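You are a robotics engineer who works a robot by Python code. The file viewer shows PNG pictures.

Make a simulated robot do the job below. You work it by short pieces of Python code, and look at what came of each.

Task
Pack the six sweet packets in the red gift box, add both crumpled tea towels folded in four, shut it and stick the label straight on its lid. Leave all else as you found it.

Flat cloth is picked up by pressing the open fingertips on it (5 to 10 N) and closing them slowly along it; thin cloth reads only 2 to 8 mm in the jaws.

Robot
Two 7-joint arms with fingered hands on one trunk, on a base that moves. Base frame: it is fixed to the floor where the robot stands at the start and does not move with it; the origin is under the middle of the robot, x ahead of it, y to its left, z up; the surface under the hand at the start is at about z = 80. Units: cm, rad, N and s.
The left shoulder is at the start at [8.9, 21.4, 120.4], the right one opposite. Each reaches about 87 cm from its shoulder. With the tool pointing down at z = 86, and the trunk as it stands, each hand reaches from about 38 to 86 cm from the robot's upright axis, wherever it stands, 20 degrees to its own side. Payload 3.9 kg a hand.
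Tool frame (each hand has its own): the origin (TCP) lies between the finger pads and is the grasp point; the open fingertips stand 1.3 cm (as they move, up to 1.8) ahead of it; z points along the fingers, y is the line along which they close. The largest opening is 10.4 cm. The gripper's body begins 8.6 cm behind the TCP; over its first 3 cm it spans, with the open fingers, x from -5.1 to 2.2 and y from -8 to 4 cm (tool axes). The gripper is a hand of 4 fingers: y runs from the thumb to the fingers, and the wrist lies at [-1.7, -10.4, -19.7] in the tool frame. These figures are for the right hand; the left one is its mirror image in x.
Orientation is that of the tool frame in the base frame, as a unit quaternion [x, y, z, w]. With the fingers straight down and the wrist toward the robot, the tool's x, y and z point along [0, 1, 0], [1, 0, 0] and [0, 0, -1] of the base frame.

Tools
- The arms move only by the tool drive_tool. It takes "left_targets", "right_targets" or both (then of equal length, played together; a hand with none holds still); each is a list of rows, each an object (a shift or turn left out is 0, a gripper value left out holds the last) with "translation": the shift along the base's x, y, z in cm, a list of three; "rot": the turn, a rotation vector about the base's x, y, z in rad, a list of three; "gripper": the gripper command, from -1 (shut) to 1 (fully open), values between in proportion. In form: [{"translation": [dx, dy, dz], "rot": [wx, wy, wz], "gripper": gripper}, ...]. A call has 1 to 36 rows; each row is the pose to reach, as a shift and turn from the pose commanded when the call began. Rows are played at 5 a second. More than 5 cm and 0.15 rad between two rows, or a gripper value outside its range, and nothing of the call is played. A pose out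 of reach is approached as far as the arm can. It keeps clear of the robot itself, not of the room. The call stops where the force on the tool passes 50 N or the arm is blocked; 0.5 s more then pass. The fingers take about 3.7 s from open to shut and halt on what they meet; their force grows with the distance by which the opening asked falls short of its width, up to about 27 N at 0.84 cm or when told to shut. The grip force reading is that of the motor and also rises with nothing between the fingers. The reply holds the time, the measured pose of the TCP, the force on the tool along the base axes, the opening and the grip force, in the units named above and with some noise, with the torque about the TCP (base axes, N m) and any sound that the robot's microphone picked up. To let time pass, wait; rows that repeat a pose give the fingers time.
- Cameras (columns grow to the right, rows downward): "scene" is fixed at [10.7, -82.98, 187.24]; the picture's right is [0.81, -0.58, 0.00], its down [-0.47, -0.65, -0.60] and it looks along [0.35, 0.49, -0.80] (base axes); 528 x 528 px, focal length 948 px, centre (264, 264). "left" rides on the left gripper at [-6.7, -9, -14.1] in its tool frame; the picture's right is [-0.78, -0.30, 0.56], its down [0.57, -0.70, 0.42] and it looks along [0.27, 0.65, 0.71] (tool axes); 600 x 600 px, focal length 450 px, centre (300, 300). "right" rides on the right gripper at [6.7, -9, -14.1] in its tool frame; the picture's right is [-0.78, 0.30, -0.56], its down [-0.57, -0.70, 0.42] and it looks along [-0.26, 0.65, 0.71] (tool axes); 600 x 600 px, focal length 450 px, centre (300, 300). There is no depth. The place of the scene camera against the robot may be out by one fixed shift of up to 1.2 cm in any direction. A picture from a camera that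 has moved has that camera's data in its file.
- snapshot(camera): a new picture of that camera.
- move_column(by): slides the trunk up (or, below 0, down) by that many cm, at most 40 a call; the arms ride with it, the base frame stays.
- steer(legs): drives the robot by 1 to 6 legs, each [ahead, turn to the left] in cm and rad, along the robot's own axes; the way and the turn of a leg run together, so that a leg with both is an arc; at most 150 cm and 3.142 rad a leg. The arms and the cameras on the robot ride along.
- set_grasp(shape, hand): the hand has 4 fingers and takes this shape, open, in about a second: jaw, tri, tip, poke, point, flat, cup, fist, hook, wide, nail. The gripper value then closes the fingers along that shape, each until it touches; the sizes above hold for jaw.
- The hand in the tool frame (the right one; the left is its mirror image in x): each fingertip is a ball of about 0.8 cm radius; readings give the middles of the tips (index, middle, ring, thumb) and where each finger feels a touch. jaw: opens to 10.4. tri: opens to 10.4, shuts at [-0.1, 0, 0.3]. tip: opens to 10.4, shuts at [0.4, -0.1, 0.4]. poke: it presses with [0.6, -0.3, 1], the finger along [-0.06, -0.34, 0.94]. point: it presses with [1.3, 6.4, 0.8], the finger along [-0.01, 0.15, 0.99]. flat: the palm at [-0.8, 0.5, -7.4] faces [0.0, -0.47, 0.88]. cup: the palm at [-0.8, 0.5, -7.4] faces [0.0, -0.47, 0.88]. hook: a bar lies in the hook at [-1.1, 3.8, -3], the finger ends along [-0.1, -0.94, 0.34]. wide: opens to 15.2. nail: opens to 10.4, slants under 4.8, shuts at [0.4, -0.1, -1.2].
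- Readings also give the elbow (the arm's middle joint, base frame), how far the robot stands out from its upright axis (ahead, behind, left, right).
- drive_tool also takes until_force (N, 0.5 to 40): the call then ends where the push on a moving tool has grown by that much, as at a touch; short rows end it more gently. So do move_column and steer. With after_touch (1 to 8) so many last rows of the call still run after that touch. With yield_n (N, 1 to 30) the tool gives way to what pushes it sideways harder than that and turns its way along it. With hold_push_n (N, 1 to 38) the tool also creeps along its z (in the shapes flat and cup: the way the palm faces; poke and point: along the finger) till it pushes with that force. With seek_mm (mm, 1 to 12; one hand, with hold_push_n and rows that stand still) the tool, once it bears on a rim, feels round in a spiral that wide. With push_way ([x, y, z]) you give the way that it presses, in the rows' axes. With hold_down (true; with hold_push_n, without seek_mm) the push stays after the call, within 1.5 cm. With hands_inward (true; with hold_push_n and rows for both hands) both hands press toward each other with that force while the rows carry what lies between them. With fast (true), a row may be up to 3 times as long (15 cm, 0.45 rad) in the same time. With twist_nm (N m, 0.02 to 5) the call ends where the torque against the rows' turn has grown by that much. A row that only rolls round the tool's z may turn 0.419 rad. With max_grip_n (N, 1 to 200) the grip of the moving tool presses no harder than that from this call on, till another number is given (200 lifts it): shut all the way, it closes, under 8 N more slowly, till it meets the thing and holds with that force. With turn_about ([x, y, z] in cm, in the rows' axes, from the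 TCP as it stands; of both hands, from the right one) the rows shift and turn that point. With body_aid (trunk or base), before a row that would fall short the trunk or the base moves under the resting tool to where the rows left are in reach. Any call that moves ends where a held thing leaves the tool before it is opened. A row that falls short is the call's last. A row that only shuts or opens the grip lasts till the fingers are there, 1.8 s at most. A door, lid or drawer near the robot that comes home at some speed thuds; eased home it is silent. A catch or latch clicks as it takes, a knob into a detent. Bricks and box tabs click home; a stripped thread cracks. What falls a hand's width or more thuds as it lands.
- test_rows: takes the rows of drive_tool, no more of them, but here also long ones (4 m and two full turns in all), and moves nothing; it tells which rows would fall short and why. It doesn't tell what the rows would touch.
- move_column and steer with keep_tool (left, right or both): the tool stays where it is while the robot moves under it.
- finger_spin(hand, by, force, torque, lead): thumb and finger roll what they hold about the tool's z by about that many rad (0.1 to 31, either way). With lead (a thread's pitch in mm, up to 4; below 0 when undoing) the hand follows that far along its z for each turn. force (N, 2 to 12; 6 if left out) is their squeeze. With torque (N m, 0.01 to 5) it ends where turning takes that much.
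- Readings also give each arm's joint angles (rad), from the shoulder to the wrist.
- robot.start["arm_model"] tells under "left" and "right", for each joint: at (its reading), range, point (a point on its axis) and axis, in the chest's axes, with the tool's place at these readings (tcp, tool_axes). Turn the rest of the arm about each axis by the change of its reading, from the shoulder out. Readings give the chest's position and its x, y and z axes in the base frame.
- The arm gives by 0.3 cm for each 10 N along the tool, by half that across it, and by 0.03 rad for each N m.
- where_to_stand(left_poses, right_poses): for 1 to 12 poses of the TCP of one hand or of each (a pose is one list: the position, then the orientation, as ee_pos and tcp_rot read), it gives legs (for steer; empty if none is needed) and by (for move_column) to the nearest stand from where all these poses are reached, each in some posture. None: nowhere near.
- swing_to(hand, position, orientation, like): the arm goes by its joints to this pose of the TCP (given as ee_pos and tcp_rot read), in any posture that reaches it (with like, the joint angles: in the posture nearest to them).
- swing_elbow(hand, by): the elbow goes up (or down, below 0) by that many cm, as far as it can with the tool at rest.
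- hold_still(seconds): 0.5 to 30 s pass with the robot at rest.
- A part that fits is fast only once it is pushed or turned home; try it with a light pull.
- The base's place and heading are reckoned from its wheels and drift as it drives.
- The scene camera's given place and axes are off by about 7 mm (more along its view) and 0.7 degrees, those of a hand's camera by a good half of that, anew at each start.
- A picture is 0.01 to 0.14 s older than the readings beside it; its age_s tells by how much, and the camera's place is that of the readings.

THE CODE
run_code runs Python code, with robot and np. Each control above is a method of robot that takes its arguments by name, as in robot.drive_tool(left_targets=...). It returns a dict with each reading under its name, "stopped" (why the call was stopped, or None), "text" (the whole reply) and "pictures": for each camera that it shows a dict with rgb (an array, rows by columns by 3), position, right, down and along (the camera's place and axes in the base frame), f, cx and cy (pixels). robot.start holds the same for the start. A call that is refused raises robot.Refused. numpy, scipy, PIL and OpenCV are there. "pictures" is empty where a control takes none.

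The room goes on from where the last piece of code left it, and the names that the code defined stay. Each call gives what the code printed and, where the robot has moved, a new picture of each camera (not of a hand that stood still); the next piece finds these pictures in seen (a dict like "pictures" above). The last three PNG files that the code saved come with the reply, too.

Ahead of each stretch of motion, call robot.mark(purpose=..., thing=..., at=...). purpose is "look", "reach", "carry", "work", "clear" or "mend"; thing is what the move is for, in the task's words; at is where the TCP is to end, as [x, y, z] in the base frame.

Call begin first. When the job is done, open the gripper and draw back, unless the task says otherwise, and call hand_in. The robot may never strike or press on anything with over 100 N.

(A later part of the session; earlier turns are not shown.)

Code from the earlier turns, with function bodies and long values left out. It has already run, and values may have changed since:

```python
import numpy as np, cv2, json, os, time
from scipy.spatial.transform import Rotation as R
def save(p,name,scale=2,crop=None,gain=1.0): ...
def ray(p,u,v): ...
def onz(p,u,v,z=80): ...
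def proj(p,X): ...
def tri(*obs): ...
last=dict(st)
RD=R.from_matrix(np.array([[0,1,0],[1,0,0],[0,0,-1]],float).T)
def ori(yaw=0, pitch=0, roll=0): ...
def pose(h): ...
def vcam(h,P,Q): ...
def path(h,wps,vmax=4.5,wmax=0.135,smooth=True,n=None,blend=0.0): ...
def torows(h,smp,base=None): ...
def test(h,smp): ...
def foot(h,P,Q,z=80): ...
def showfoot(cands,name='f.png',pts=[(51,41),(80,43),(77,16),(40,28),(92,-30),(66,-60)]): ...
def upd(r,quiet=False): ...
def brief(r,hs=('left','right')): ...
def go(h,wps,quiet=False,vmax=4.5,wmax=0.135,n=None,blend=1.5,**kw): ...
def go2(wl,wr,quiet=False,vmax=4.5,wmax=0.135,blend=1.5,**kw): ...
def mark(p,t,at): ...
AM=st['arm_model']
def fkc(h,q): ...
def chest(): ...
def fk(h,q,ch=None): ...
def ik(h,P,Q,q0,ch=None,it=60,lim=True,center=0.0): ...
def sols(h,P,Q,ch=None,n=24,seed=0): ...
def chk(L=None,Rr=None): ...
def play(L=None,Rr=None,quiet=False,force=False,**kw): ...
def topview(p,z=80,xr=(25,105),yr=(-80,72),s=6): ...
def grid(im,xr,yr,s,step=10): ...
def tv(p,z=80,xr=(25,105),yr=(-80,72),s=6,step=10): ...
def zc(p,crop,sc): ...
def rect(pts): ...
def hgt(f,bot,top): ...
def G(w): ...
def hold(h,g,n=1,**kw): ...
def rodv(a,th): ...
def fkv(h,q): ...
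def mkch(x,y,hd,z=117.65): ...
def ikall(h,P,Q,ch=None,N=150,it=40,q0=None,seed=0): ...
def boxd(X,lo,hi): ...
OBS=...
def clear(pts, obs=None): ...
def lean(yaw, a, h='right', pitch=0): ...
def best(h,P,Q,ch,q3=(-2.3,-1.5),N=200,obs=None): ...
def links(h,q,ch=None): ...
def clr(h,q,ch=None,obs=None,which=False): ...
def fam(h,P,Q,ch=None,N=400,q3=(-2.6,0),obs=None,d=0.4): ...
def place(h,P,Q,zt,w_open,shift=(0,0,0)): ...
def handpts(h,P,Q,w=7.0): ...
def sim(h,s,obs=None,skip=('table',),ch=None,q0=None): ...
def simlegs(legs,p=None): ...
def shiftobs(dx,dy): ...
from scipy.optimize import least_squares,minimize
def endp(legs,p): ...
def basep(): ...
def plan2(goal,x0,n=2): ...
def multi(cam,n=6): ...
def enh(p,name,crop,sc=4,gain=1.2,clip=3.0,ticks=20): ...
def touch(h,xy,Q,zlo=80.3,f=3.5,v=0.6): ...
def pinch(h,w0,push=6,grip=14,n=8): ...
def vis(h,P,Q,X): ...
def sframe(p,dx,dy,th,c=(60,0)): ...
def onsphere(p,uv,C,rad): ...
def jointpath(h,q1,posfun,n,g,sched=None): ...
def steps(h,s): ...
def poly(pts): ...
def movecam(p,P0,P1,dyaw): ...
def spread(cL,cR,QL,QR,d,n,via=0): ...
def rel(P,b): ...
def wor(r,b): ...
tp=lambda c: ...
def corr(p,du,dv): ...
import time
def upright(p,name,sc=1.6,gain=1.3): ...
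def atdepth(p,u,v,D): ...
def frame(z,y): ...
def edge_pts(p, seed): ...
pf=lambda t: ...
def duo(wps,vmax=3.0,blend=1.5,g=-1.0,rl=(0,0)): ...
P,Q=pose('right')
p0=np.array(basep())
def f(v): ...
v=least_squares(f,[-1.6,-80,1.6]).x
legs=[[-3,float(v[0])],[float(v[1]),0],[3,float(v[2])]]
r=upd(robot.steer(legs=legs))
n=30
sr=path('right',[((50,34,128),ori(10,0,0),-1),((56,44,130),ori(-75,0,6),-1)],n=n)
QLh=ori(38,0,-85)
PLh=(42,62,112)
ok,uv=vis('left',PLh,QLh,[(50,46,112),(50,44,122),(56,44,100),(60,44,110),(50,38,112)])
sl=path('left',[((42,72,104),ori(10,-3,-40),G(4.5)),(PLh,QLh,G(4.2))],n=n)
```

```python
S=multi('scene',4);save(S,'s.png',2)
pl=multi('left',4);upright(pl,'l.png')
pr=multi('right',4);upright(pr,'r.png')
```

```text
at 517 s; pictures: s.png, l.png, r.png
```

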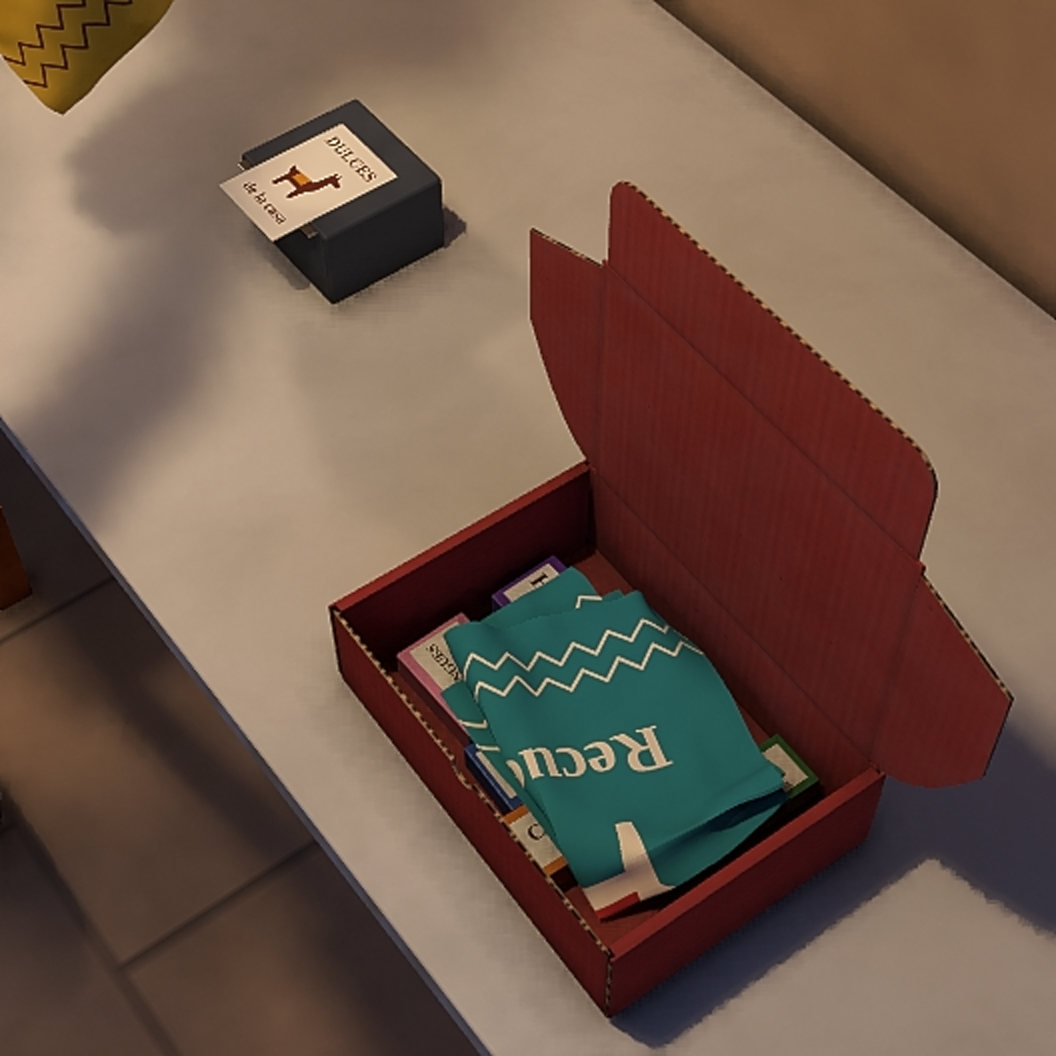

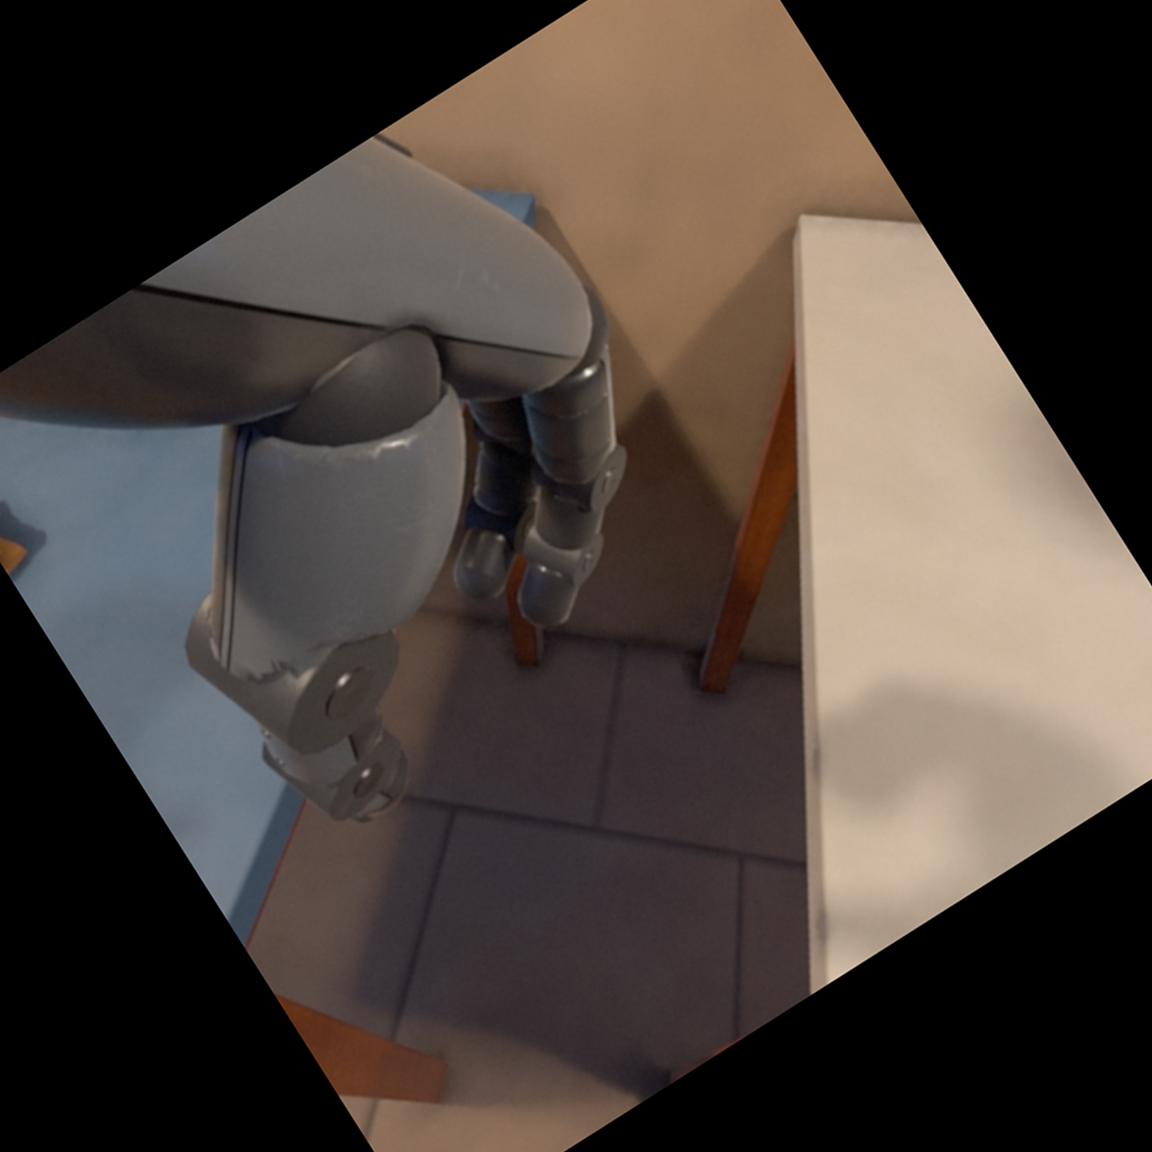

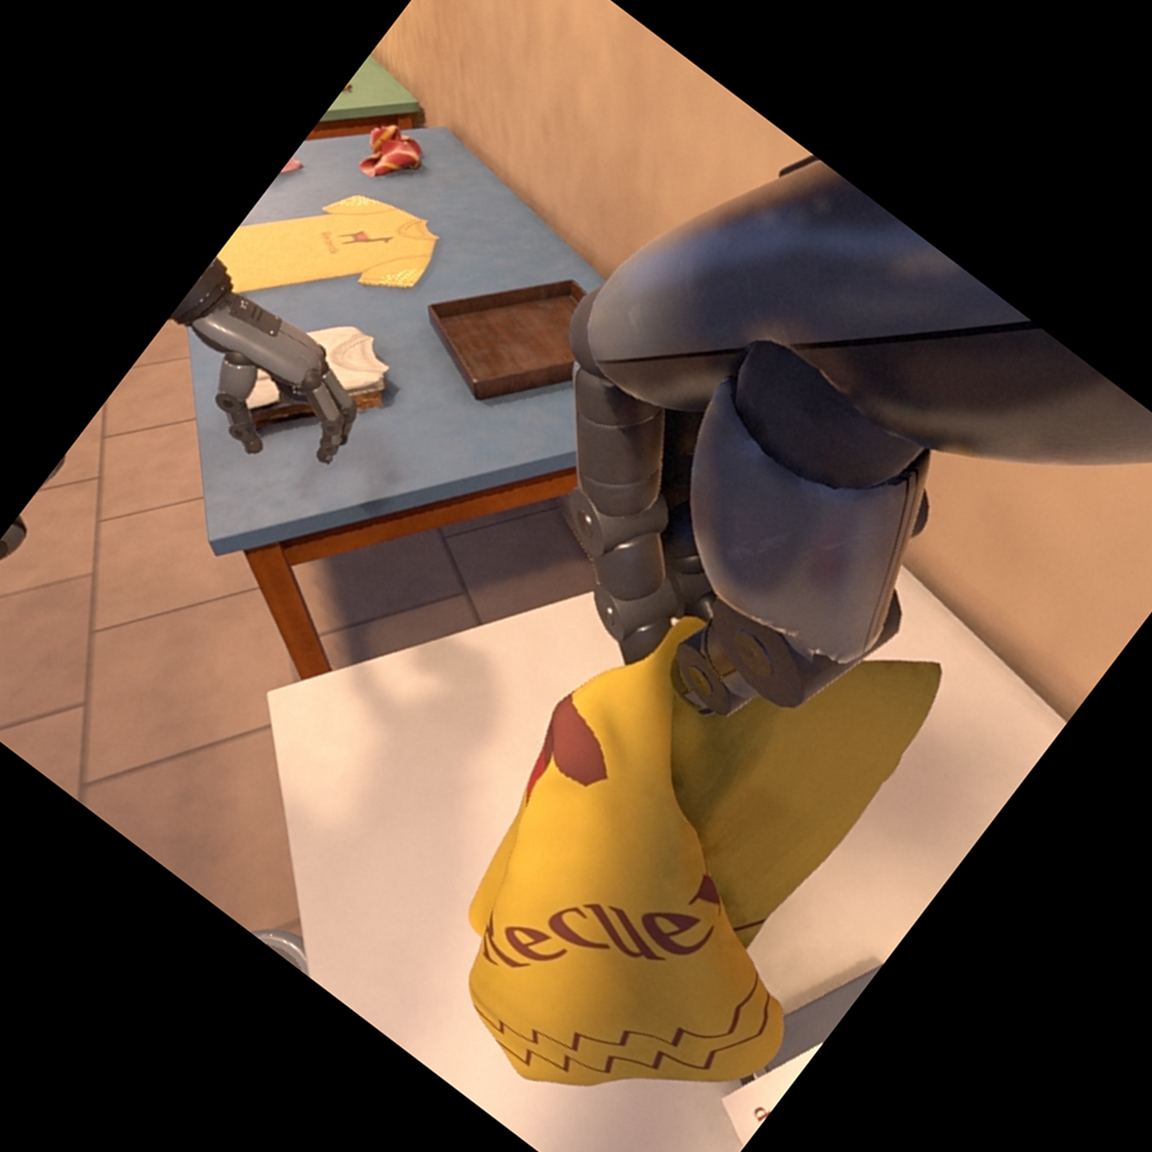

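```python
print({k:(np.round(v[0],0).tolist(),np.round(v[1],0).tolist()) for k,v in OBS.items()})
wr=[((50,33,126),ori(10,0,0),-1),((56,44,126),ori(-75,0,6),-1)]
for wl in ([((39,72,102),ori(5,0,-45),G(6)),((44,63,106),ori(30,0,-85),G(6))],
           [((39,72,102),ori(5,0,-45),G(6)),((45,61,106),ori(30,0,-85),G(6))],
           [((39,72,102),ori(5,0,-45),G(6)),((44,62,104),ori(38,0,-85),G(6))],
           [((39,72,102),ori(5,0,-45),G(6)),((46,64,106),ori(20,0,-85),G(6))]):
    n=max(len(path('left',wl,3.5,0.12)),len(path('right',wr,3.5,0.12)))
    L=path('left',wl,3.5,0.12,n=n,blend=2);Rr=path('right',wr,3.5,0.12,n=n,blend=2)
    print(n,chk(L,Rr));sim('left',L);sim('right',Rr)
    X=[(50,46,108),(50,42,108),(54,44,118),(56,44,124),(56,44,96)]
    print(vis('left',wl[-1][0],wl[-1][1],X))
```

```text
{'lid': ([56.0, -50.0, 80.0], [57.0, -20.0, 115.0]), 'flaps': ([56.0, -57.0, 88.0], [57, -13, 106]), 'wall': ([96.0, -200.0, 0.0], [120, 200, 300]), 'table': ([24, -74, 70], [98, 67, 80]), 'box': ([36.0, -50.0, 80.0], [56.0, -20.0, 88.0]), 'holder': ([49.0, 10.0, 80.0], [65.0, 23.0, 87.0])}
26 (True, 'every row is in reach\nleft fingertips at the last pose, as now bent (base frame): [[47.0, 64.1, 107.0], [47.0, 64.3, 104.9], [40.5, 67.5, 103.5], [41.2, 61.0, 106.0]]\nright fingertips at the last pose, as now bent (base frame): [[57.0, 43.2, 125.7], [55.1, 43.0, 125.6], [52.3, 43.6, 132.1], [55.9, 44.2, 126.0]]')
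sim: n=26 ikfail=10 arm 15.8 (table1 row 16) hand 42.1 (holder row 25) qend=[ 0.04 -0.02  0.37  2.49  0.85 -1.64  0.64]
sim: n=26 ikfail=0 arm 34.3 (lid1 row 0) hand 34.5 (wall row 25) qend=[ 2.2   0.54 -1.65  1.16  1.72 -1.99  2.25]
(array([ True,  True, False, False,  True]), array([[521.47, 487.16],
       [556.73, 523.01],
       [656.12, 378.28],
       [729.8 , 306.38],
       [377.06, 511.59]]))
26 (True, 'every row is in reach\nleft fingertips at the last pose, as now bent (base frame): [[48.0, 62.1, 107.0], [48.0, 62.3, 104.9], [41.5, 65.5, 103.5], [42.2, 59.0, 106.0]]\nright fingertips at the last pose, as now bent (base frame): [[57.0, 43.2, 125.7], [55.1, 43.0, 125.6], [52.3, 43.6, 132.1], [55.9, 44.2, 126.0]]')
sim: n=26 ikfail=7 arm 15.4 (table1 row 17) hand 40.2 (holder row 25) qend=[-0.21 -0.38 -0.07  2.49  0.5  -1.06  0.8 ]
sim: n=26 ikfail=0 arm 34.3 (lid1 row 0) hand 34.5 (wall row 25) qend=[ 2.2   0.54 -1.65  1.16  1.72 -1.99  2.25]
(array([ True,  True, False, False, False]), array([[508.96, 481.44],
       [546.65, 519.46],
       [651.4 , 366.81],
       [729.08, 290.91],
       [362.15, 508.45]]))
26 (True, 'every row is in reach\nleft fingertips at the last pose, as now bent (base frame): [[46.8, 63.5, 105.0], [46.8, 63.7, 102.9], [39.9, 65.9, 101.5], [41.5, 59.6, 104.0]]\nright fingertips at the last pose, as now bent (base frame): [[57.0, 43.2, 125.7], [55.1, 43.0, 125.6], [52.3, 43.6, 132.1], [55.9, 44.2, 126.0]]')
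sim: n=26 ikfail=12 arm 16.3 (table1 row 14) hand 40.0 (holder row 25) qend=[ 0.04  0.03  0.37  2.49  0.85 -1.69  0.61]
sim: n=26 ikfail=0 arm 34.3 (lid1 row 0) hand 34.5 (wall row 25) qend=[ 2.2   0.54 -1.65  1.16  1.72 -1.99  2.25]
(array([ True, False, False, False,  True]), array([[567.55, 500.05],
       [610.02, 548.02],
       [724.15, 387.92],
       [809.13, 311.08],
       [405.36, 532.44]]))
26 (True, 'every row is in reach\nleft fingertips at the last pose, as now bent (base frame): [[49.1, 64.6, 107.0], [49.2, 64.8, 104.9], [43.4, 69.0, 103.5], [42.9, 62.5, 106.0]]\nright fingertips at the last pose, as now bent (base frame): [[57.0, 43.2, 125.7], [55.1, 43.0, 125.6], [52.3, 43.6, 132.1], [55.9, 44.2, 126.0]]')
sim: n=26 ikfail=1 arm 13.9 (table1 row 23) hand 43.2 (holder row 25) qend=[ 0.04 -0.35  0.28  2.39  0.81 -1.33  0.7 ]
sim: n=26 ikfail=0 arm 34.3 (lid1 row 0) hand 34.5 (wall row 25) qend=[ 2.2   0.54 -1.65  1.16  1.72 -1.99  2.25]
(array([ True,  True, False, False,  True]), array([[515.06, 473.86],
       [544.2 , 499.68],
       [637.2 , 359.47],
       [706.12, 286.55],
       [367.58, 491.57]]))
at 517 s; pictures: scene
```

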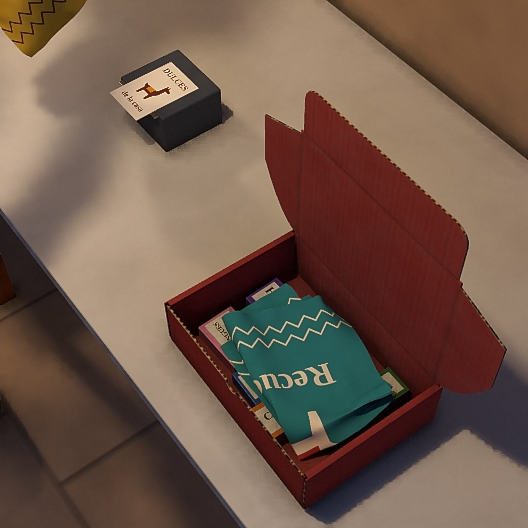

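```python
print(AM['right']['range'])
wr=[((51,33,126),ori(10,0,0),-1),((58,44,126),ori(-75,0,6),-1)]
for wl in ([((41,72,102),ori(-5,0,-45),G(6)),((47,63,107),ori(2,0,-85),G(6))],
           [((41,72,102),ori(-5,0,-45),G(6)),((48,62,107),ori(10,0,-85),G(6))],
           [((41,72,102),ori(-5,0,-45),G(6)),((48,60,107),ori(10,0,-88),G(6))]):
    n=max(len(path('left',wl,3.5,0.12)),len(path('right',wr,3.5,0.12)))
    L=path('left',wl,3.5,0.12,n=n,blend=2);Rr=path('right',wr,3.5,0.12,n=n,blend=2)
    print(n,chk(L,Rr)[0]);sim('left',L);sim('right',Rr)
    X=[(52,48,108),(52,40,108),(54,44,118),(58,44,124),(58,44,96)]
    print(vis('left',wl[-1][0],wl[-1][1],X))
```

```text
[[-1.15192, 2.96706], [-0.40143, 2.56563], [-2.56563, 2.56563], [0.03491, 2.51327], [-2.86234, 2.86234], [-2.00713, 2.00713], [-3.00197, 3.00197]]
26 True
sim: n=26 ikfail=1 arm 11.5 (table1 row 25) hand 41.2 (wall row 25) qend=[ 0.25 -0.17  0.44  2.19  1.12 -1.55  0.69]
sim: n=26 ikfail=2 arm 34.3 (lid1 row 0) hand 32.5 (wall row 25) qend=[ 2.08  0.62 -1.48  1.25  1.52 -1.99  2.1 ]
(array([ True,  True,  True, False,  True]), array([[427.79, 380.2 ],
       [471.96, 408.17],
       [556.64, 294.64],
       [596.18, 205.52],
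       [309.77, 411.42]]))
26 True
sim: n=26 ikfail=1 arm 12.2 (table1 row 23) hand 40.7 (wall row 25) qend=[ 0.19 -0.25  0.34  2.26  0.94 -1.42  0.71]
sim: n=26 ikfail=2 arm 34.3 (lid1 row 0) hand 32.5 (wall row 25) qend=[ 2.08  0.62 -1.48  1.25  1.52 -1.99  2.1 ]
(array([ True,  True,  True, False,  True]), array([[445.8 , 415.93],
       [498.42, 453.71],
       [591.86, 330.23],
       [635.62, 236.83],
       [323.31, 447.47]]))
26 True
sim: n=26 ikfail=1 arm 12.3 (table1 row 22) hand 40.5 (holder row 25) qend=[ 0.16 -0.31  0.3   2.26  0.92 -1.38  0.7 ]
sim: n=26 ikfail=2 arm 34.3 (lid1 row 0) hand 32.5 (wall row 25) qend=[ 2.08  0.62 -1.48  1.25  1.52 -1.99  2.1 ]
(array([ True,  True,  True, False, False]), array([[421.34, 410.36],
       [473.9 , 452.85],
       [570.73, 327.06],
       [615.96, 235.03],
       [296.07, 444.51]]))
at 517 s; pictures: scene
```

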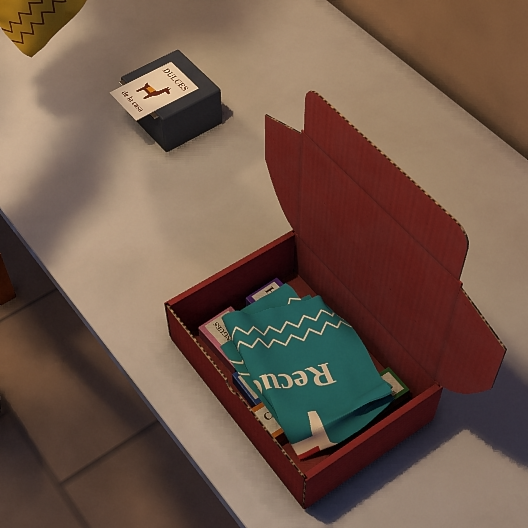

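```python
wr=[((51,33,126),ori(10,0,0),-1),((58,44,126),ori(-75,0,6),-1)]
wl=[((41,73,102),ori(-5,0,-45),G(6)),((47,64,107),ori(5,0,-85),G(6))]
n=max(len(path('left',wl,3.5,0.12)),len(path('right',wr,3.5,0.12)))
L=path('left',wl,3.5,0.12,n=n,blend=2);Rr=path('right',wr,3.5,0.12,n=n,blend=2)
mark('mend','yellow tea towel',(47,64,107))
r=play(L,Rr)
time.sleep(1.5)
A1=multi('left',4);upright(A1,'l.png');pr=multi('right',3);upright(pr,'r.png')
```

```text
t=523.0 stopped=None
  L p=[46.92, 64.02, 106.96] F=[0.6, -0.3, -0.6] w=5.82 gf=0.0
  R p=[57.96, 44.09, 126.07] F=[-1.3, 0.6, -0.8] w=0.03 gf=25.6
  extra: {"left joints allow a turn about the tool's z of": [3.491, -2.793], "right joints allow a turn about the tool's z of": [0.175, -3.142]}
at 525 s; pictures: scene, right, left, l.png, r.png
```

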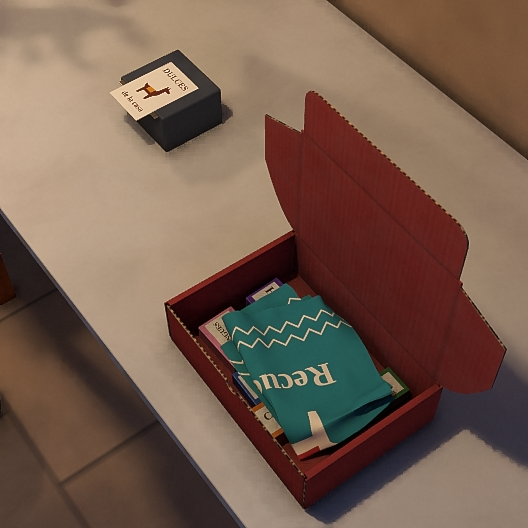

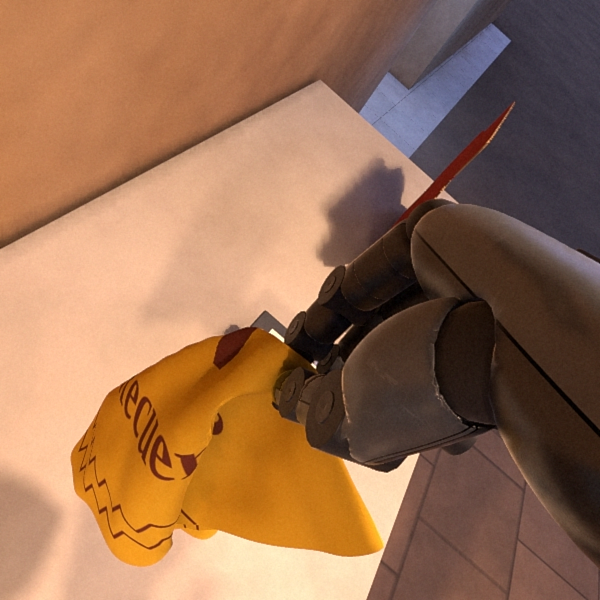

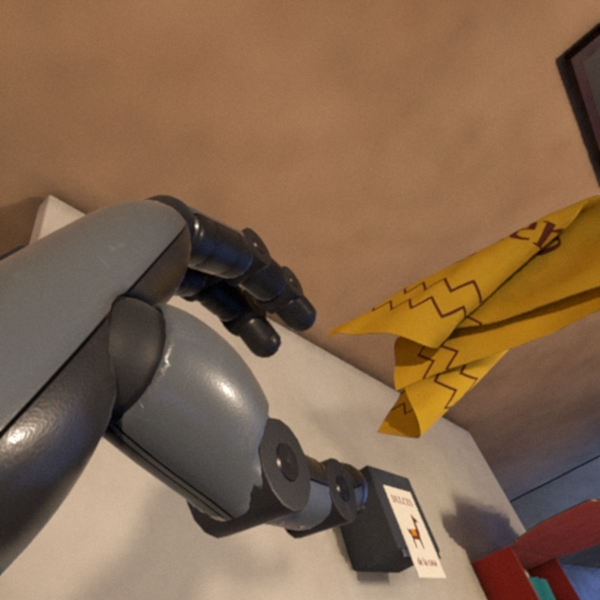

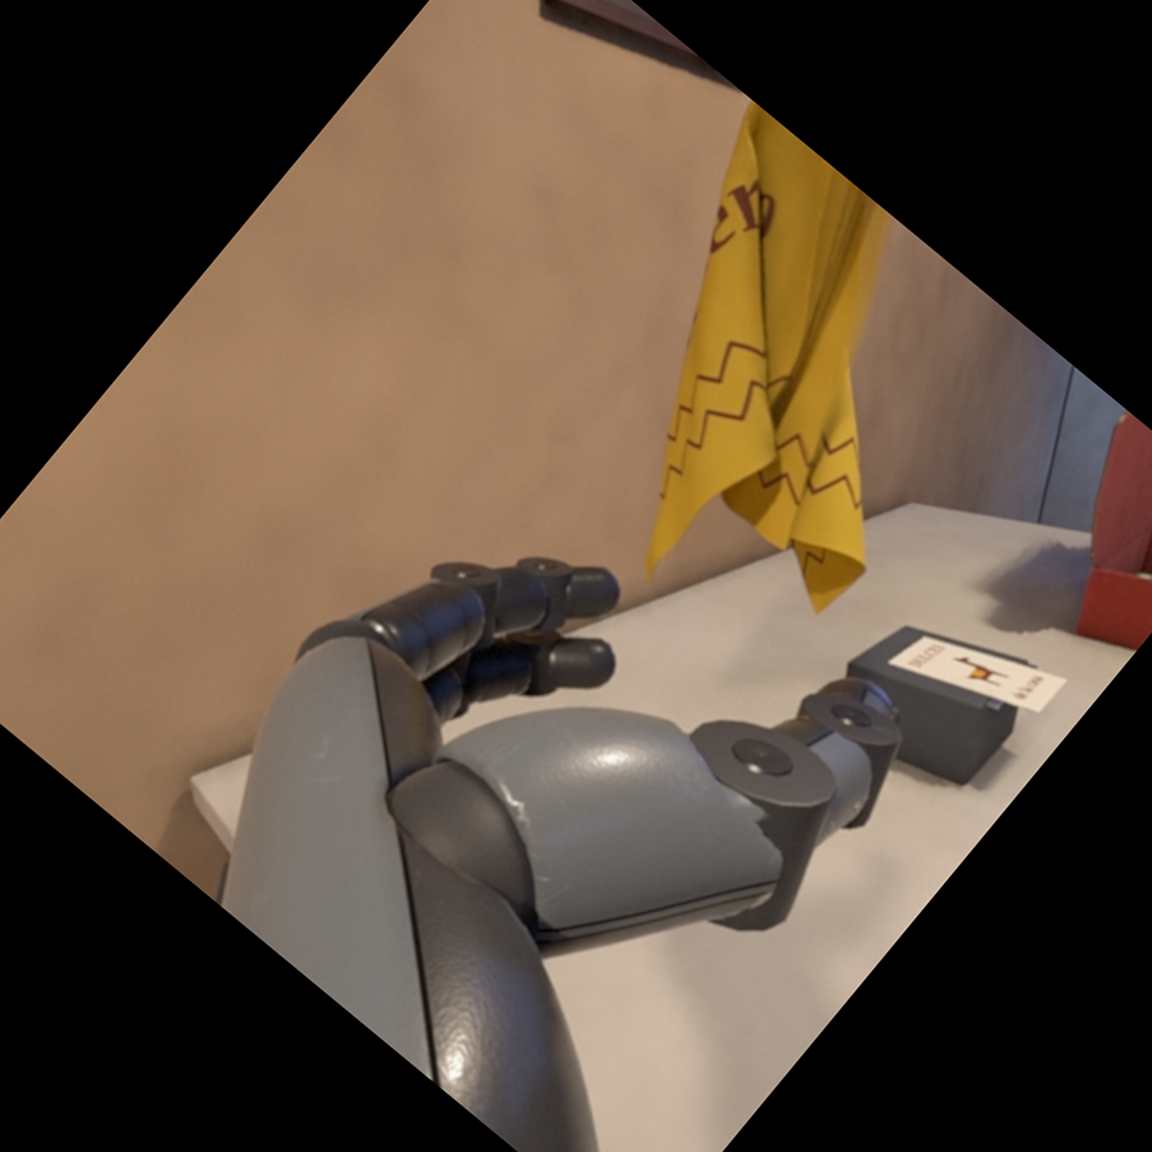

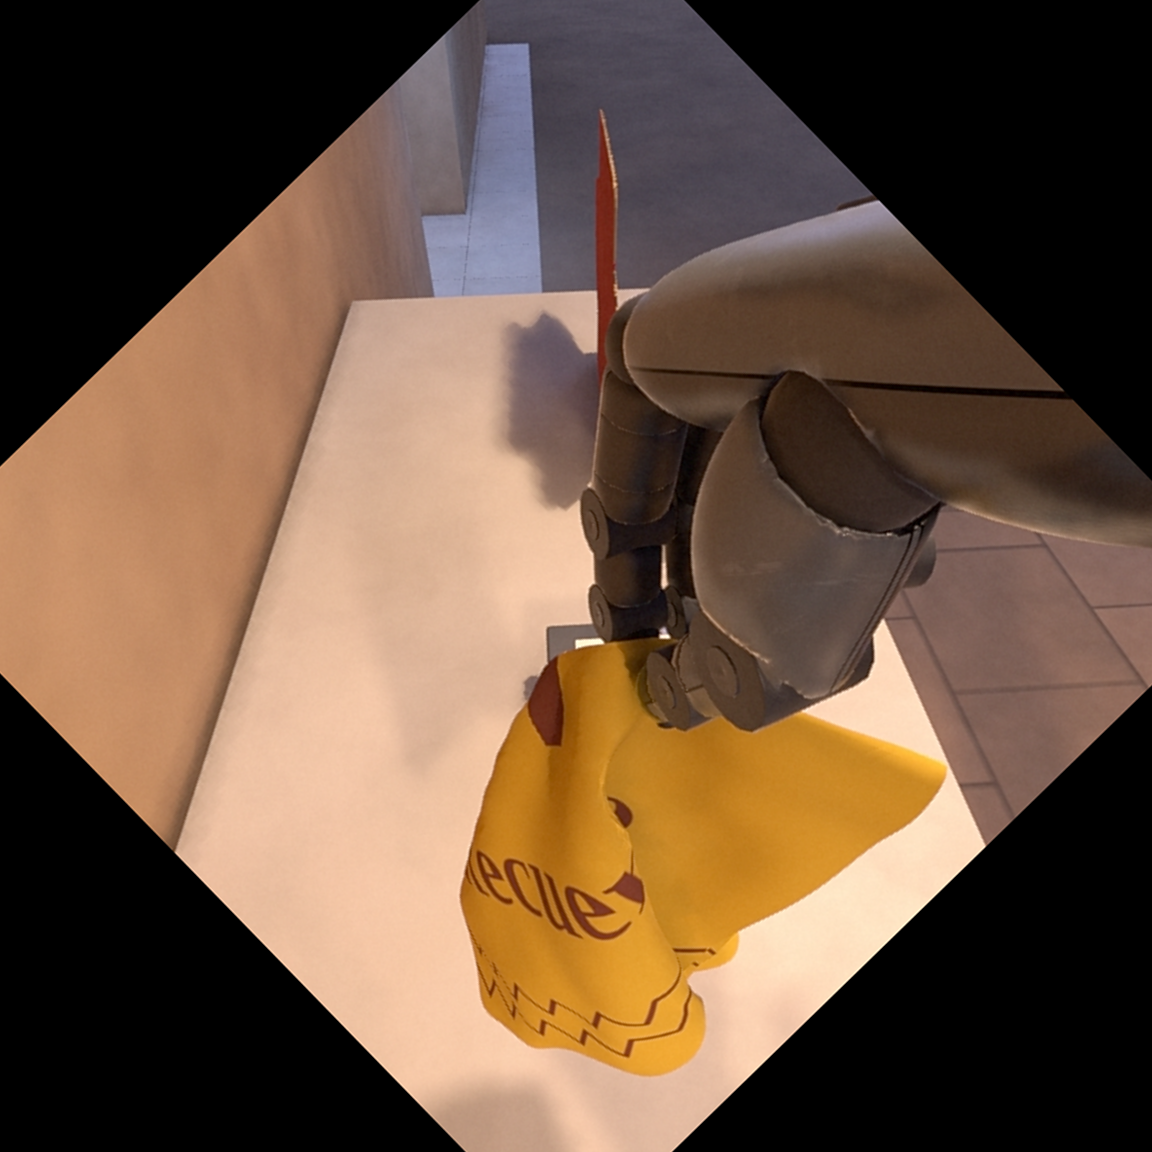

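```python
A1=multi('left',6);B1=multi('right',6)
enh(A1,'a.png',(300,180,600,460),sc=4,clip=2.0)
enh(B1,'b.png',(40,300,400,600),sc=3,clip=2.0)
print(A1['position'],B1['position'])
o,d=ray(corr(A1,4,5),331,333)
for t in (30,34,38,42,46): print(t,o+d*t,proj(corr(B1,2,5.5),o+d*t),np.linalg.norm(o+d*t-pose('right')[0]))
```

```text
[ 36.82  76.61 114.9 ] [ 60.48  54.14 140.72]
30 [ 56.16  55.77 105.31] [ 41.95 685.49] 23.891022192373274
34 [ 58.73  53.   104.03] [ 50.31 604.33] 23.783521191138526
38 [ 61.31  50.22 102.75] [ 57.14 537.99] 24.341955942409363
42 [ 63.89  47.44 101.47] [ 62.83 482.76] 25.522651859770793
46 [ 66.47  44.66 100.19] [ 67.64 436.05] 27.244828808563373
at 525 s; pictures: a.png, b.png
```

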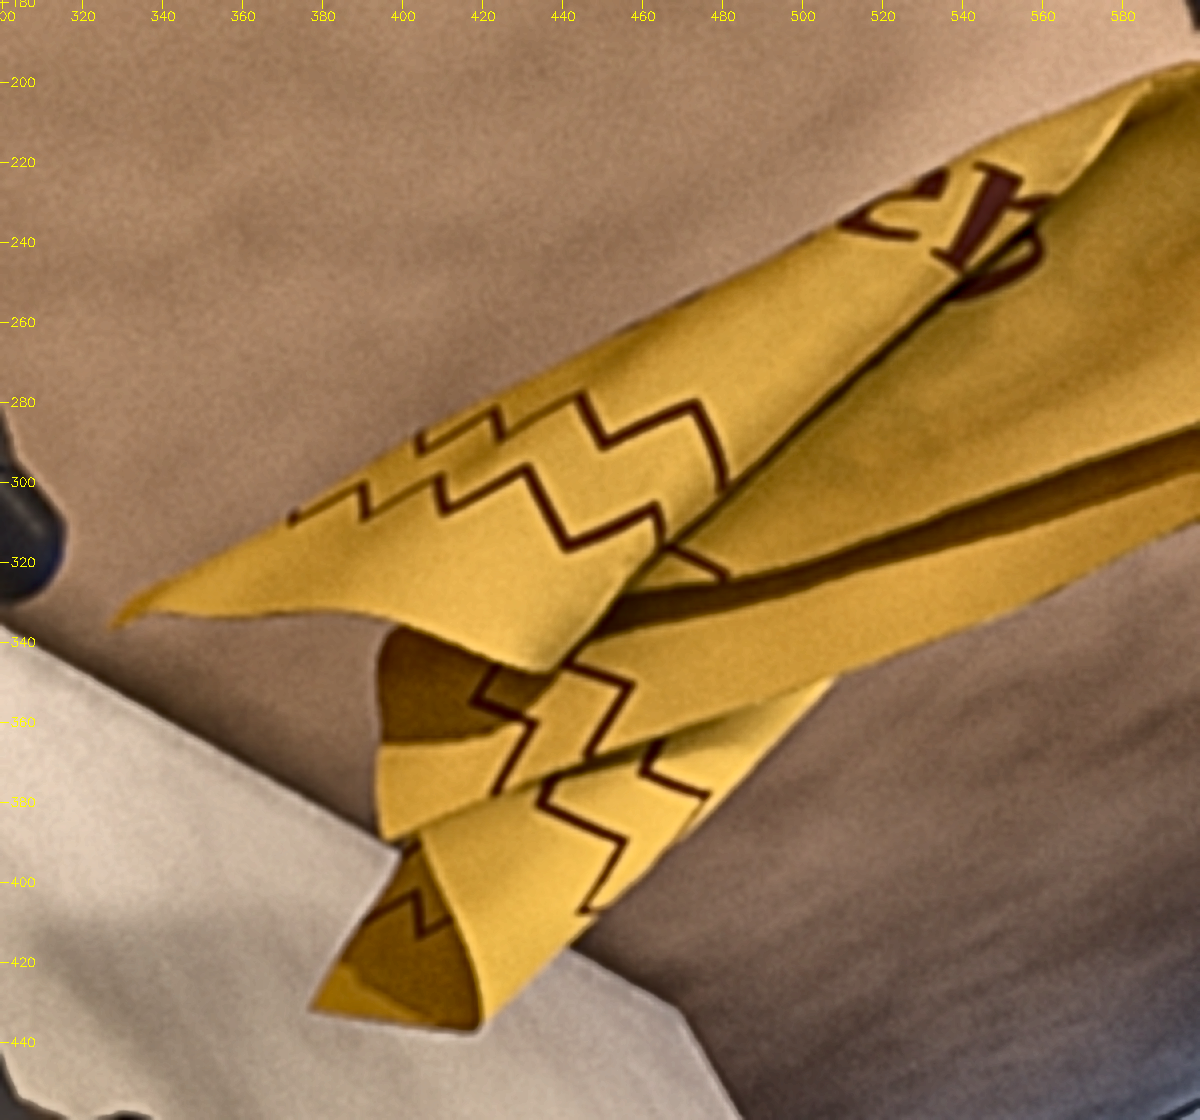

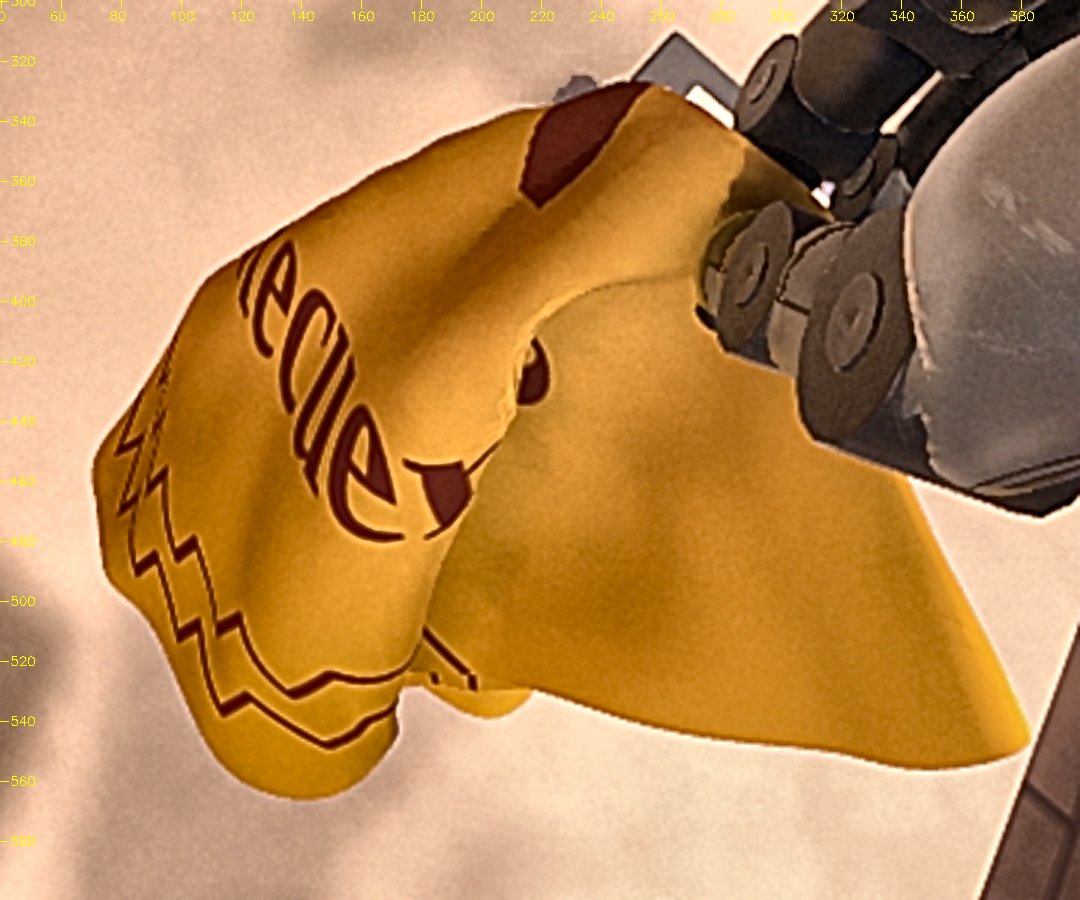

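```python
PR=pose('right')[0]
for nm,uv in (('K3',(377,432)),('K4',(396,389)),('lobeR',(420,436)),('lobeT',(436,347)),('edge',(600,310)),('edge2',(508,348))):
    o,d=ray(corr(A1,4,5),*uv);print(nm)
    for t in (34,38,40,42,44,46,48,50): print('  ',t,o+d*t,proj(corr(B1,2,5.5),o+d*t),round(np.linalg.norm(o+d*t-PR),1))
```

```text
K3
   34 [ 52.18  48.86 102.65] [169.03 609.21] 24.6
   38 [ 53.99  45.6  101.21] [176.62 551.24] 25.2
   40 [ 54.89  43.97 100.49] [179.91 526.13] 25.8
   42 [55.8  42.33 99.76] [182.92 503.15] 26.5
   44 [56.7  40.7  99.04] [185.69 482.04] 27.3
   46 [57.6  39.07 98.32] [188.24 462.6 ] 28.2
   48 [58.51 37.44 97.6 ] [190.59 444.62] 29.2
   50 [59.41 35.81 96.88] [192.78 427.95] 30.4
K4
   34 [ 54.16  48.96 105.38] [156.69 590.65] 21.6
   38 [ 56.2   45.7  104.25] [164.65 528.24] 21.9
   40 [ 57.22  44.08 103.69] [168.1  501.17] 22.4
   42 [ 58.24  42.45 103.13] [171.26 476.38] 23.0
   44 [ 59.26  40.82 102.57] [174.17 453.59] 23.8
   46 [ 60.28  39.2  102.01] [176.85 432.58] 24.7
   48 [ 61.3   37.57 101.45] [179.33 413.15] 25.7
   50 [ 62.32  35.94 100.89] [181.63 395.12] 26.8
lobeR
   34 [ 50.97  47.35 104.93] [205.75 599.5 ] 22.5
   38 [ 52.63  43.9  103.75] [214.01 540.21] 22.9
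   40 [ 53.46  42.18 103.17] [217.59 514.51] 23.4
   42 [ 54.29  40.46 102.58] [220.86 490.99] 24.1
   44 [ 55.13  38.74 101.99] [223.87 469.39] 24.8
   46 [ 55.96  37.02 101.41] [226.64 449.48] 25.7
   48 [ 56.79  35.3  100.82] [229.21 431.07] 26.8
   50 [ 57.62  33.57 100.23] [231.59 414.  ] 27.9
lobeT
   34 [ 55.36  48.65 109.38] [161.59 570.53] 17.5
   38 [ 57.54  45.36 108.74] [170.46 501.3 ] 17.4
   40 [ 58.63  43.71 108.41] [174.32 471.2 ] 17.7
   42 [ 59.72  42.07 108.09] [177.85 443.6 ] 18.2
   44 [ 60.81  40.42 107.76] [181.1  418.21] 18.9
   46 [ 61.9   38.78 107.44] [184.11 394.77] 19.8
   48 [ 62.99  37.13 107.11] [186.89 373.07] 20.8
   50 [ 64.08  35.49 106.79] [189.47 352.91] 22.0
edge
   34 [ 52.12  46.53 119.02] [293.58 563.92] 9.5
   38 [ 53.92  42.99 119.51] [307.54 475.91] 7.8
   40 [ 54.82  41.22 119.75] [313.64 437.4 ] 7.6
   42 [ 55.72  39.45 119.99] [319.26 401.98] 8.0
   44 [ 56.62  37.68 120.23] [324.44 369.28] 8.8
   46 [ 57.52  35.91 120.48] [329.24 339.01] 9.9
   48 [ 58.42  34.14 120.72] [333.7 310.9] 11.3
   50 [ 59.32  32.37 120.96] [337.85 284.72] 12.9
edge2
   34 [ 53.19  46.86 113.22] [229.03 563.1 ] 14.0
   38 [ 55.12  43.36 113.02] [239.62 489.35] 13.4
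   40 [ 56.08  41.61 112.92] [244.23 457.23] 13.5
   42 [ 57.05  39.86 112.82] [248.46 427.77] 13.9
   44 [ 58.01  38.11 112.72] [252.35 400.64] 14.6
   46 [ 58.97  36.36 112.62] [255.95 375.57] 15.5
   48 [ 59.94  34.61 112.52] [259.28 352.35] 16.7
   50 [ 60.9   32.86 112.42] [262.38 330.78] 17.9
at 525 s; pictures: none, as the robot has not moved
```

```python
K3=np.array([58.5,37.5,97.6])-PR
for P,Q,dy in (((53,47,136),ori(-15,0,6),60),((53,47,136),ori(-15,8,6),60),((53,47,137),ori(-15,12,6),60)):
    Rr=path('right',[(P,Q,-1)],2.0,0.09)
    print(len(Rr),chk(None,Rr)[0]);sim('right',Rr)
    k=np.array(P)+R.from_euler('z',dy,degrees=True).apply(K3);print(k)
for P,Q in (((54,58,105),ori(10,0,-95)),((54,58,105),ori(15,0,-100))):
    L=path('left',[(P,Q,G(5))],2,0.09);print(chk(L)[0]);sim('left',L);print(vis('left',P,Q,[k,k+[0,0,6]]))
```

```text
13 True
sim: n=13 ikfail=0 arm 38.9 (wall4 row 0) hand 33.3 (wall row 0) qend=[ 2.28  0.83 -1.46  1.41  1.69 -1.61  1.37]
[ 58.98  44.17 107.53]
13 True
sim: n=13 ikfail=0 arm 39.0 (wall4 row 0) hand 33.4 (wall row 0) qend=[ 2.31  0.89 -1.5   1.56  1.58 -1.54  1.45]
[ 58.98  44.17 107.53]
13 True
sim: n=13 ikfail=0 arm 39.0 (wall4 row 0) hand 33.4 (wall row 0) qend=[ 2.33  0.9  -1.52  1.59  1.53 -1.52  1.47]
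[ 58.98  44.17 108.53]
True
sim: n=6 ikfail=0 arm 10.2 (table1 row 5) hand 35.2 (wall row 5) qend=[ 0.16  0.04  0.09  2.01  1.18 -0.92  0.76]
(array([ True,  True]), array([[439.99, 404.18],
       [525.12, 357.36]]))
True
sim: n=6 ikfail=0 arm 9.8 (table1 row 5) hand 35.5 (wall row 5) qend=[ 0.1  -0.05  0.08  2.04  1.14 -0.82  0.75]
(array([ True,  True]), array([[433.77, 432.67],
       [520.17, 389.6 ]]))
at 525 s; pictures: scene
```

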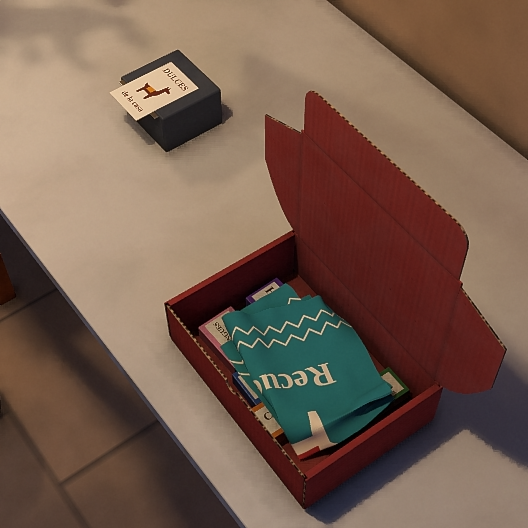

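```python
wr=[((53,46,136),ori(-15,0,6),-1)]
wl=[((52,62,104),ori(5,0,-95),G(5))]
n=14
L=path('left',wl,2,0.09,n=n);Rr=path('right',wr,2,0.09,n=n)
mark('mend','yellow tea towel',(52,62,104))
r=play(L,Rr)
time.sleep(2.0)
```

```text
t=529.1 stopped=None
  L p=[52.01, 61.98, 104.08] F=[0.7, -0.5, -0.4] w=5.15 gf=0.0
  R p=[53.0, 45.91, 135.94] F=[-0.9, 0.1, -0.8] w=0.03 gf=25.4
  extra: {"left joints allow a turn about the tool's z of": [2.094, -2.967], "right joints allow a turn about the tool's z of": [0.873, -2.094]}
at 529 s; pictures: scene, right, left
```

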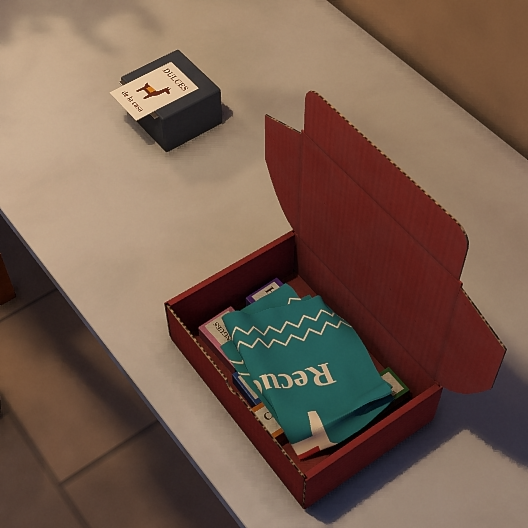

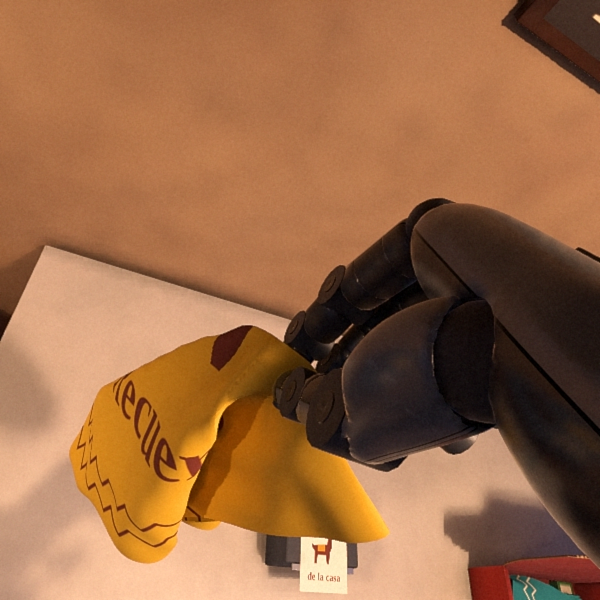

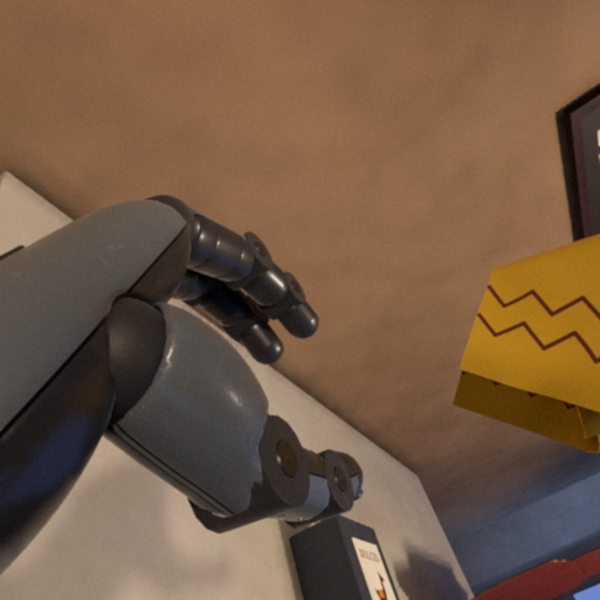

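```python
A2=multi('left',6);B2=multi('right',4)
enh(A2,'a.png',(300,200,600,500),sc=4,clip=2.0);upright(A2,'l.png');upright(B2,'r.png')
print(proj(corr(A2,4,5),[59,43.2,107.5]))
```

```text
[441.78 396.24]
at 530 s; pictures: a.png, l.png, r.png
```

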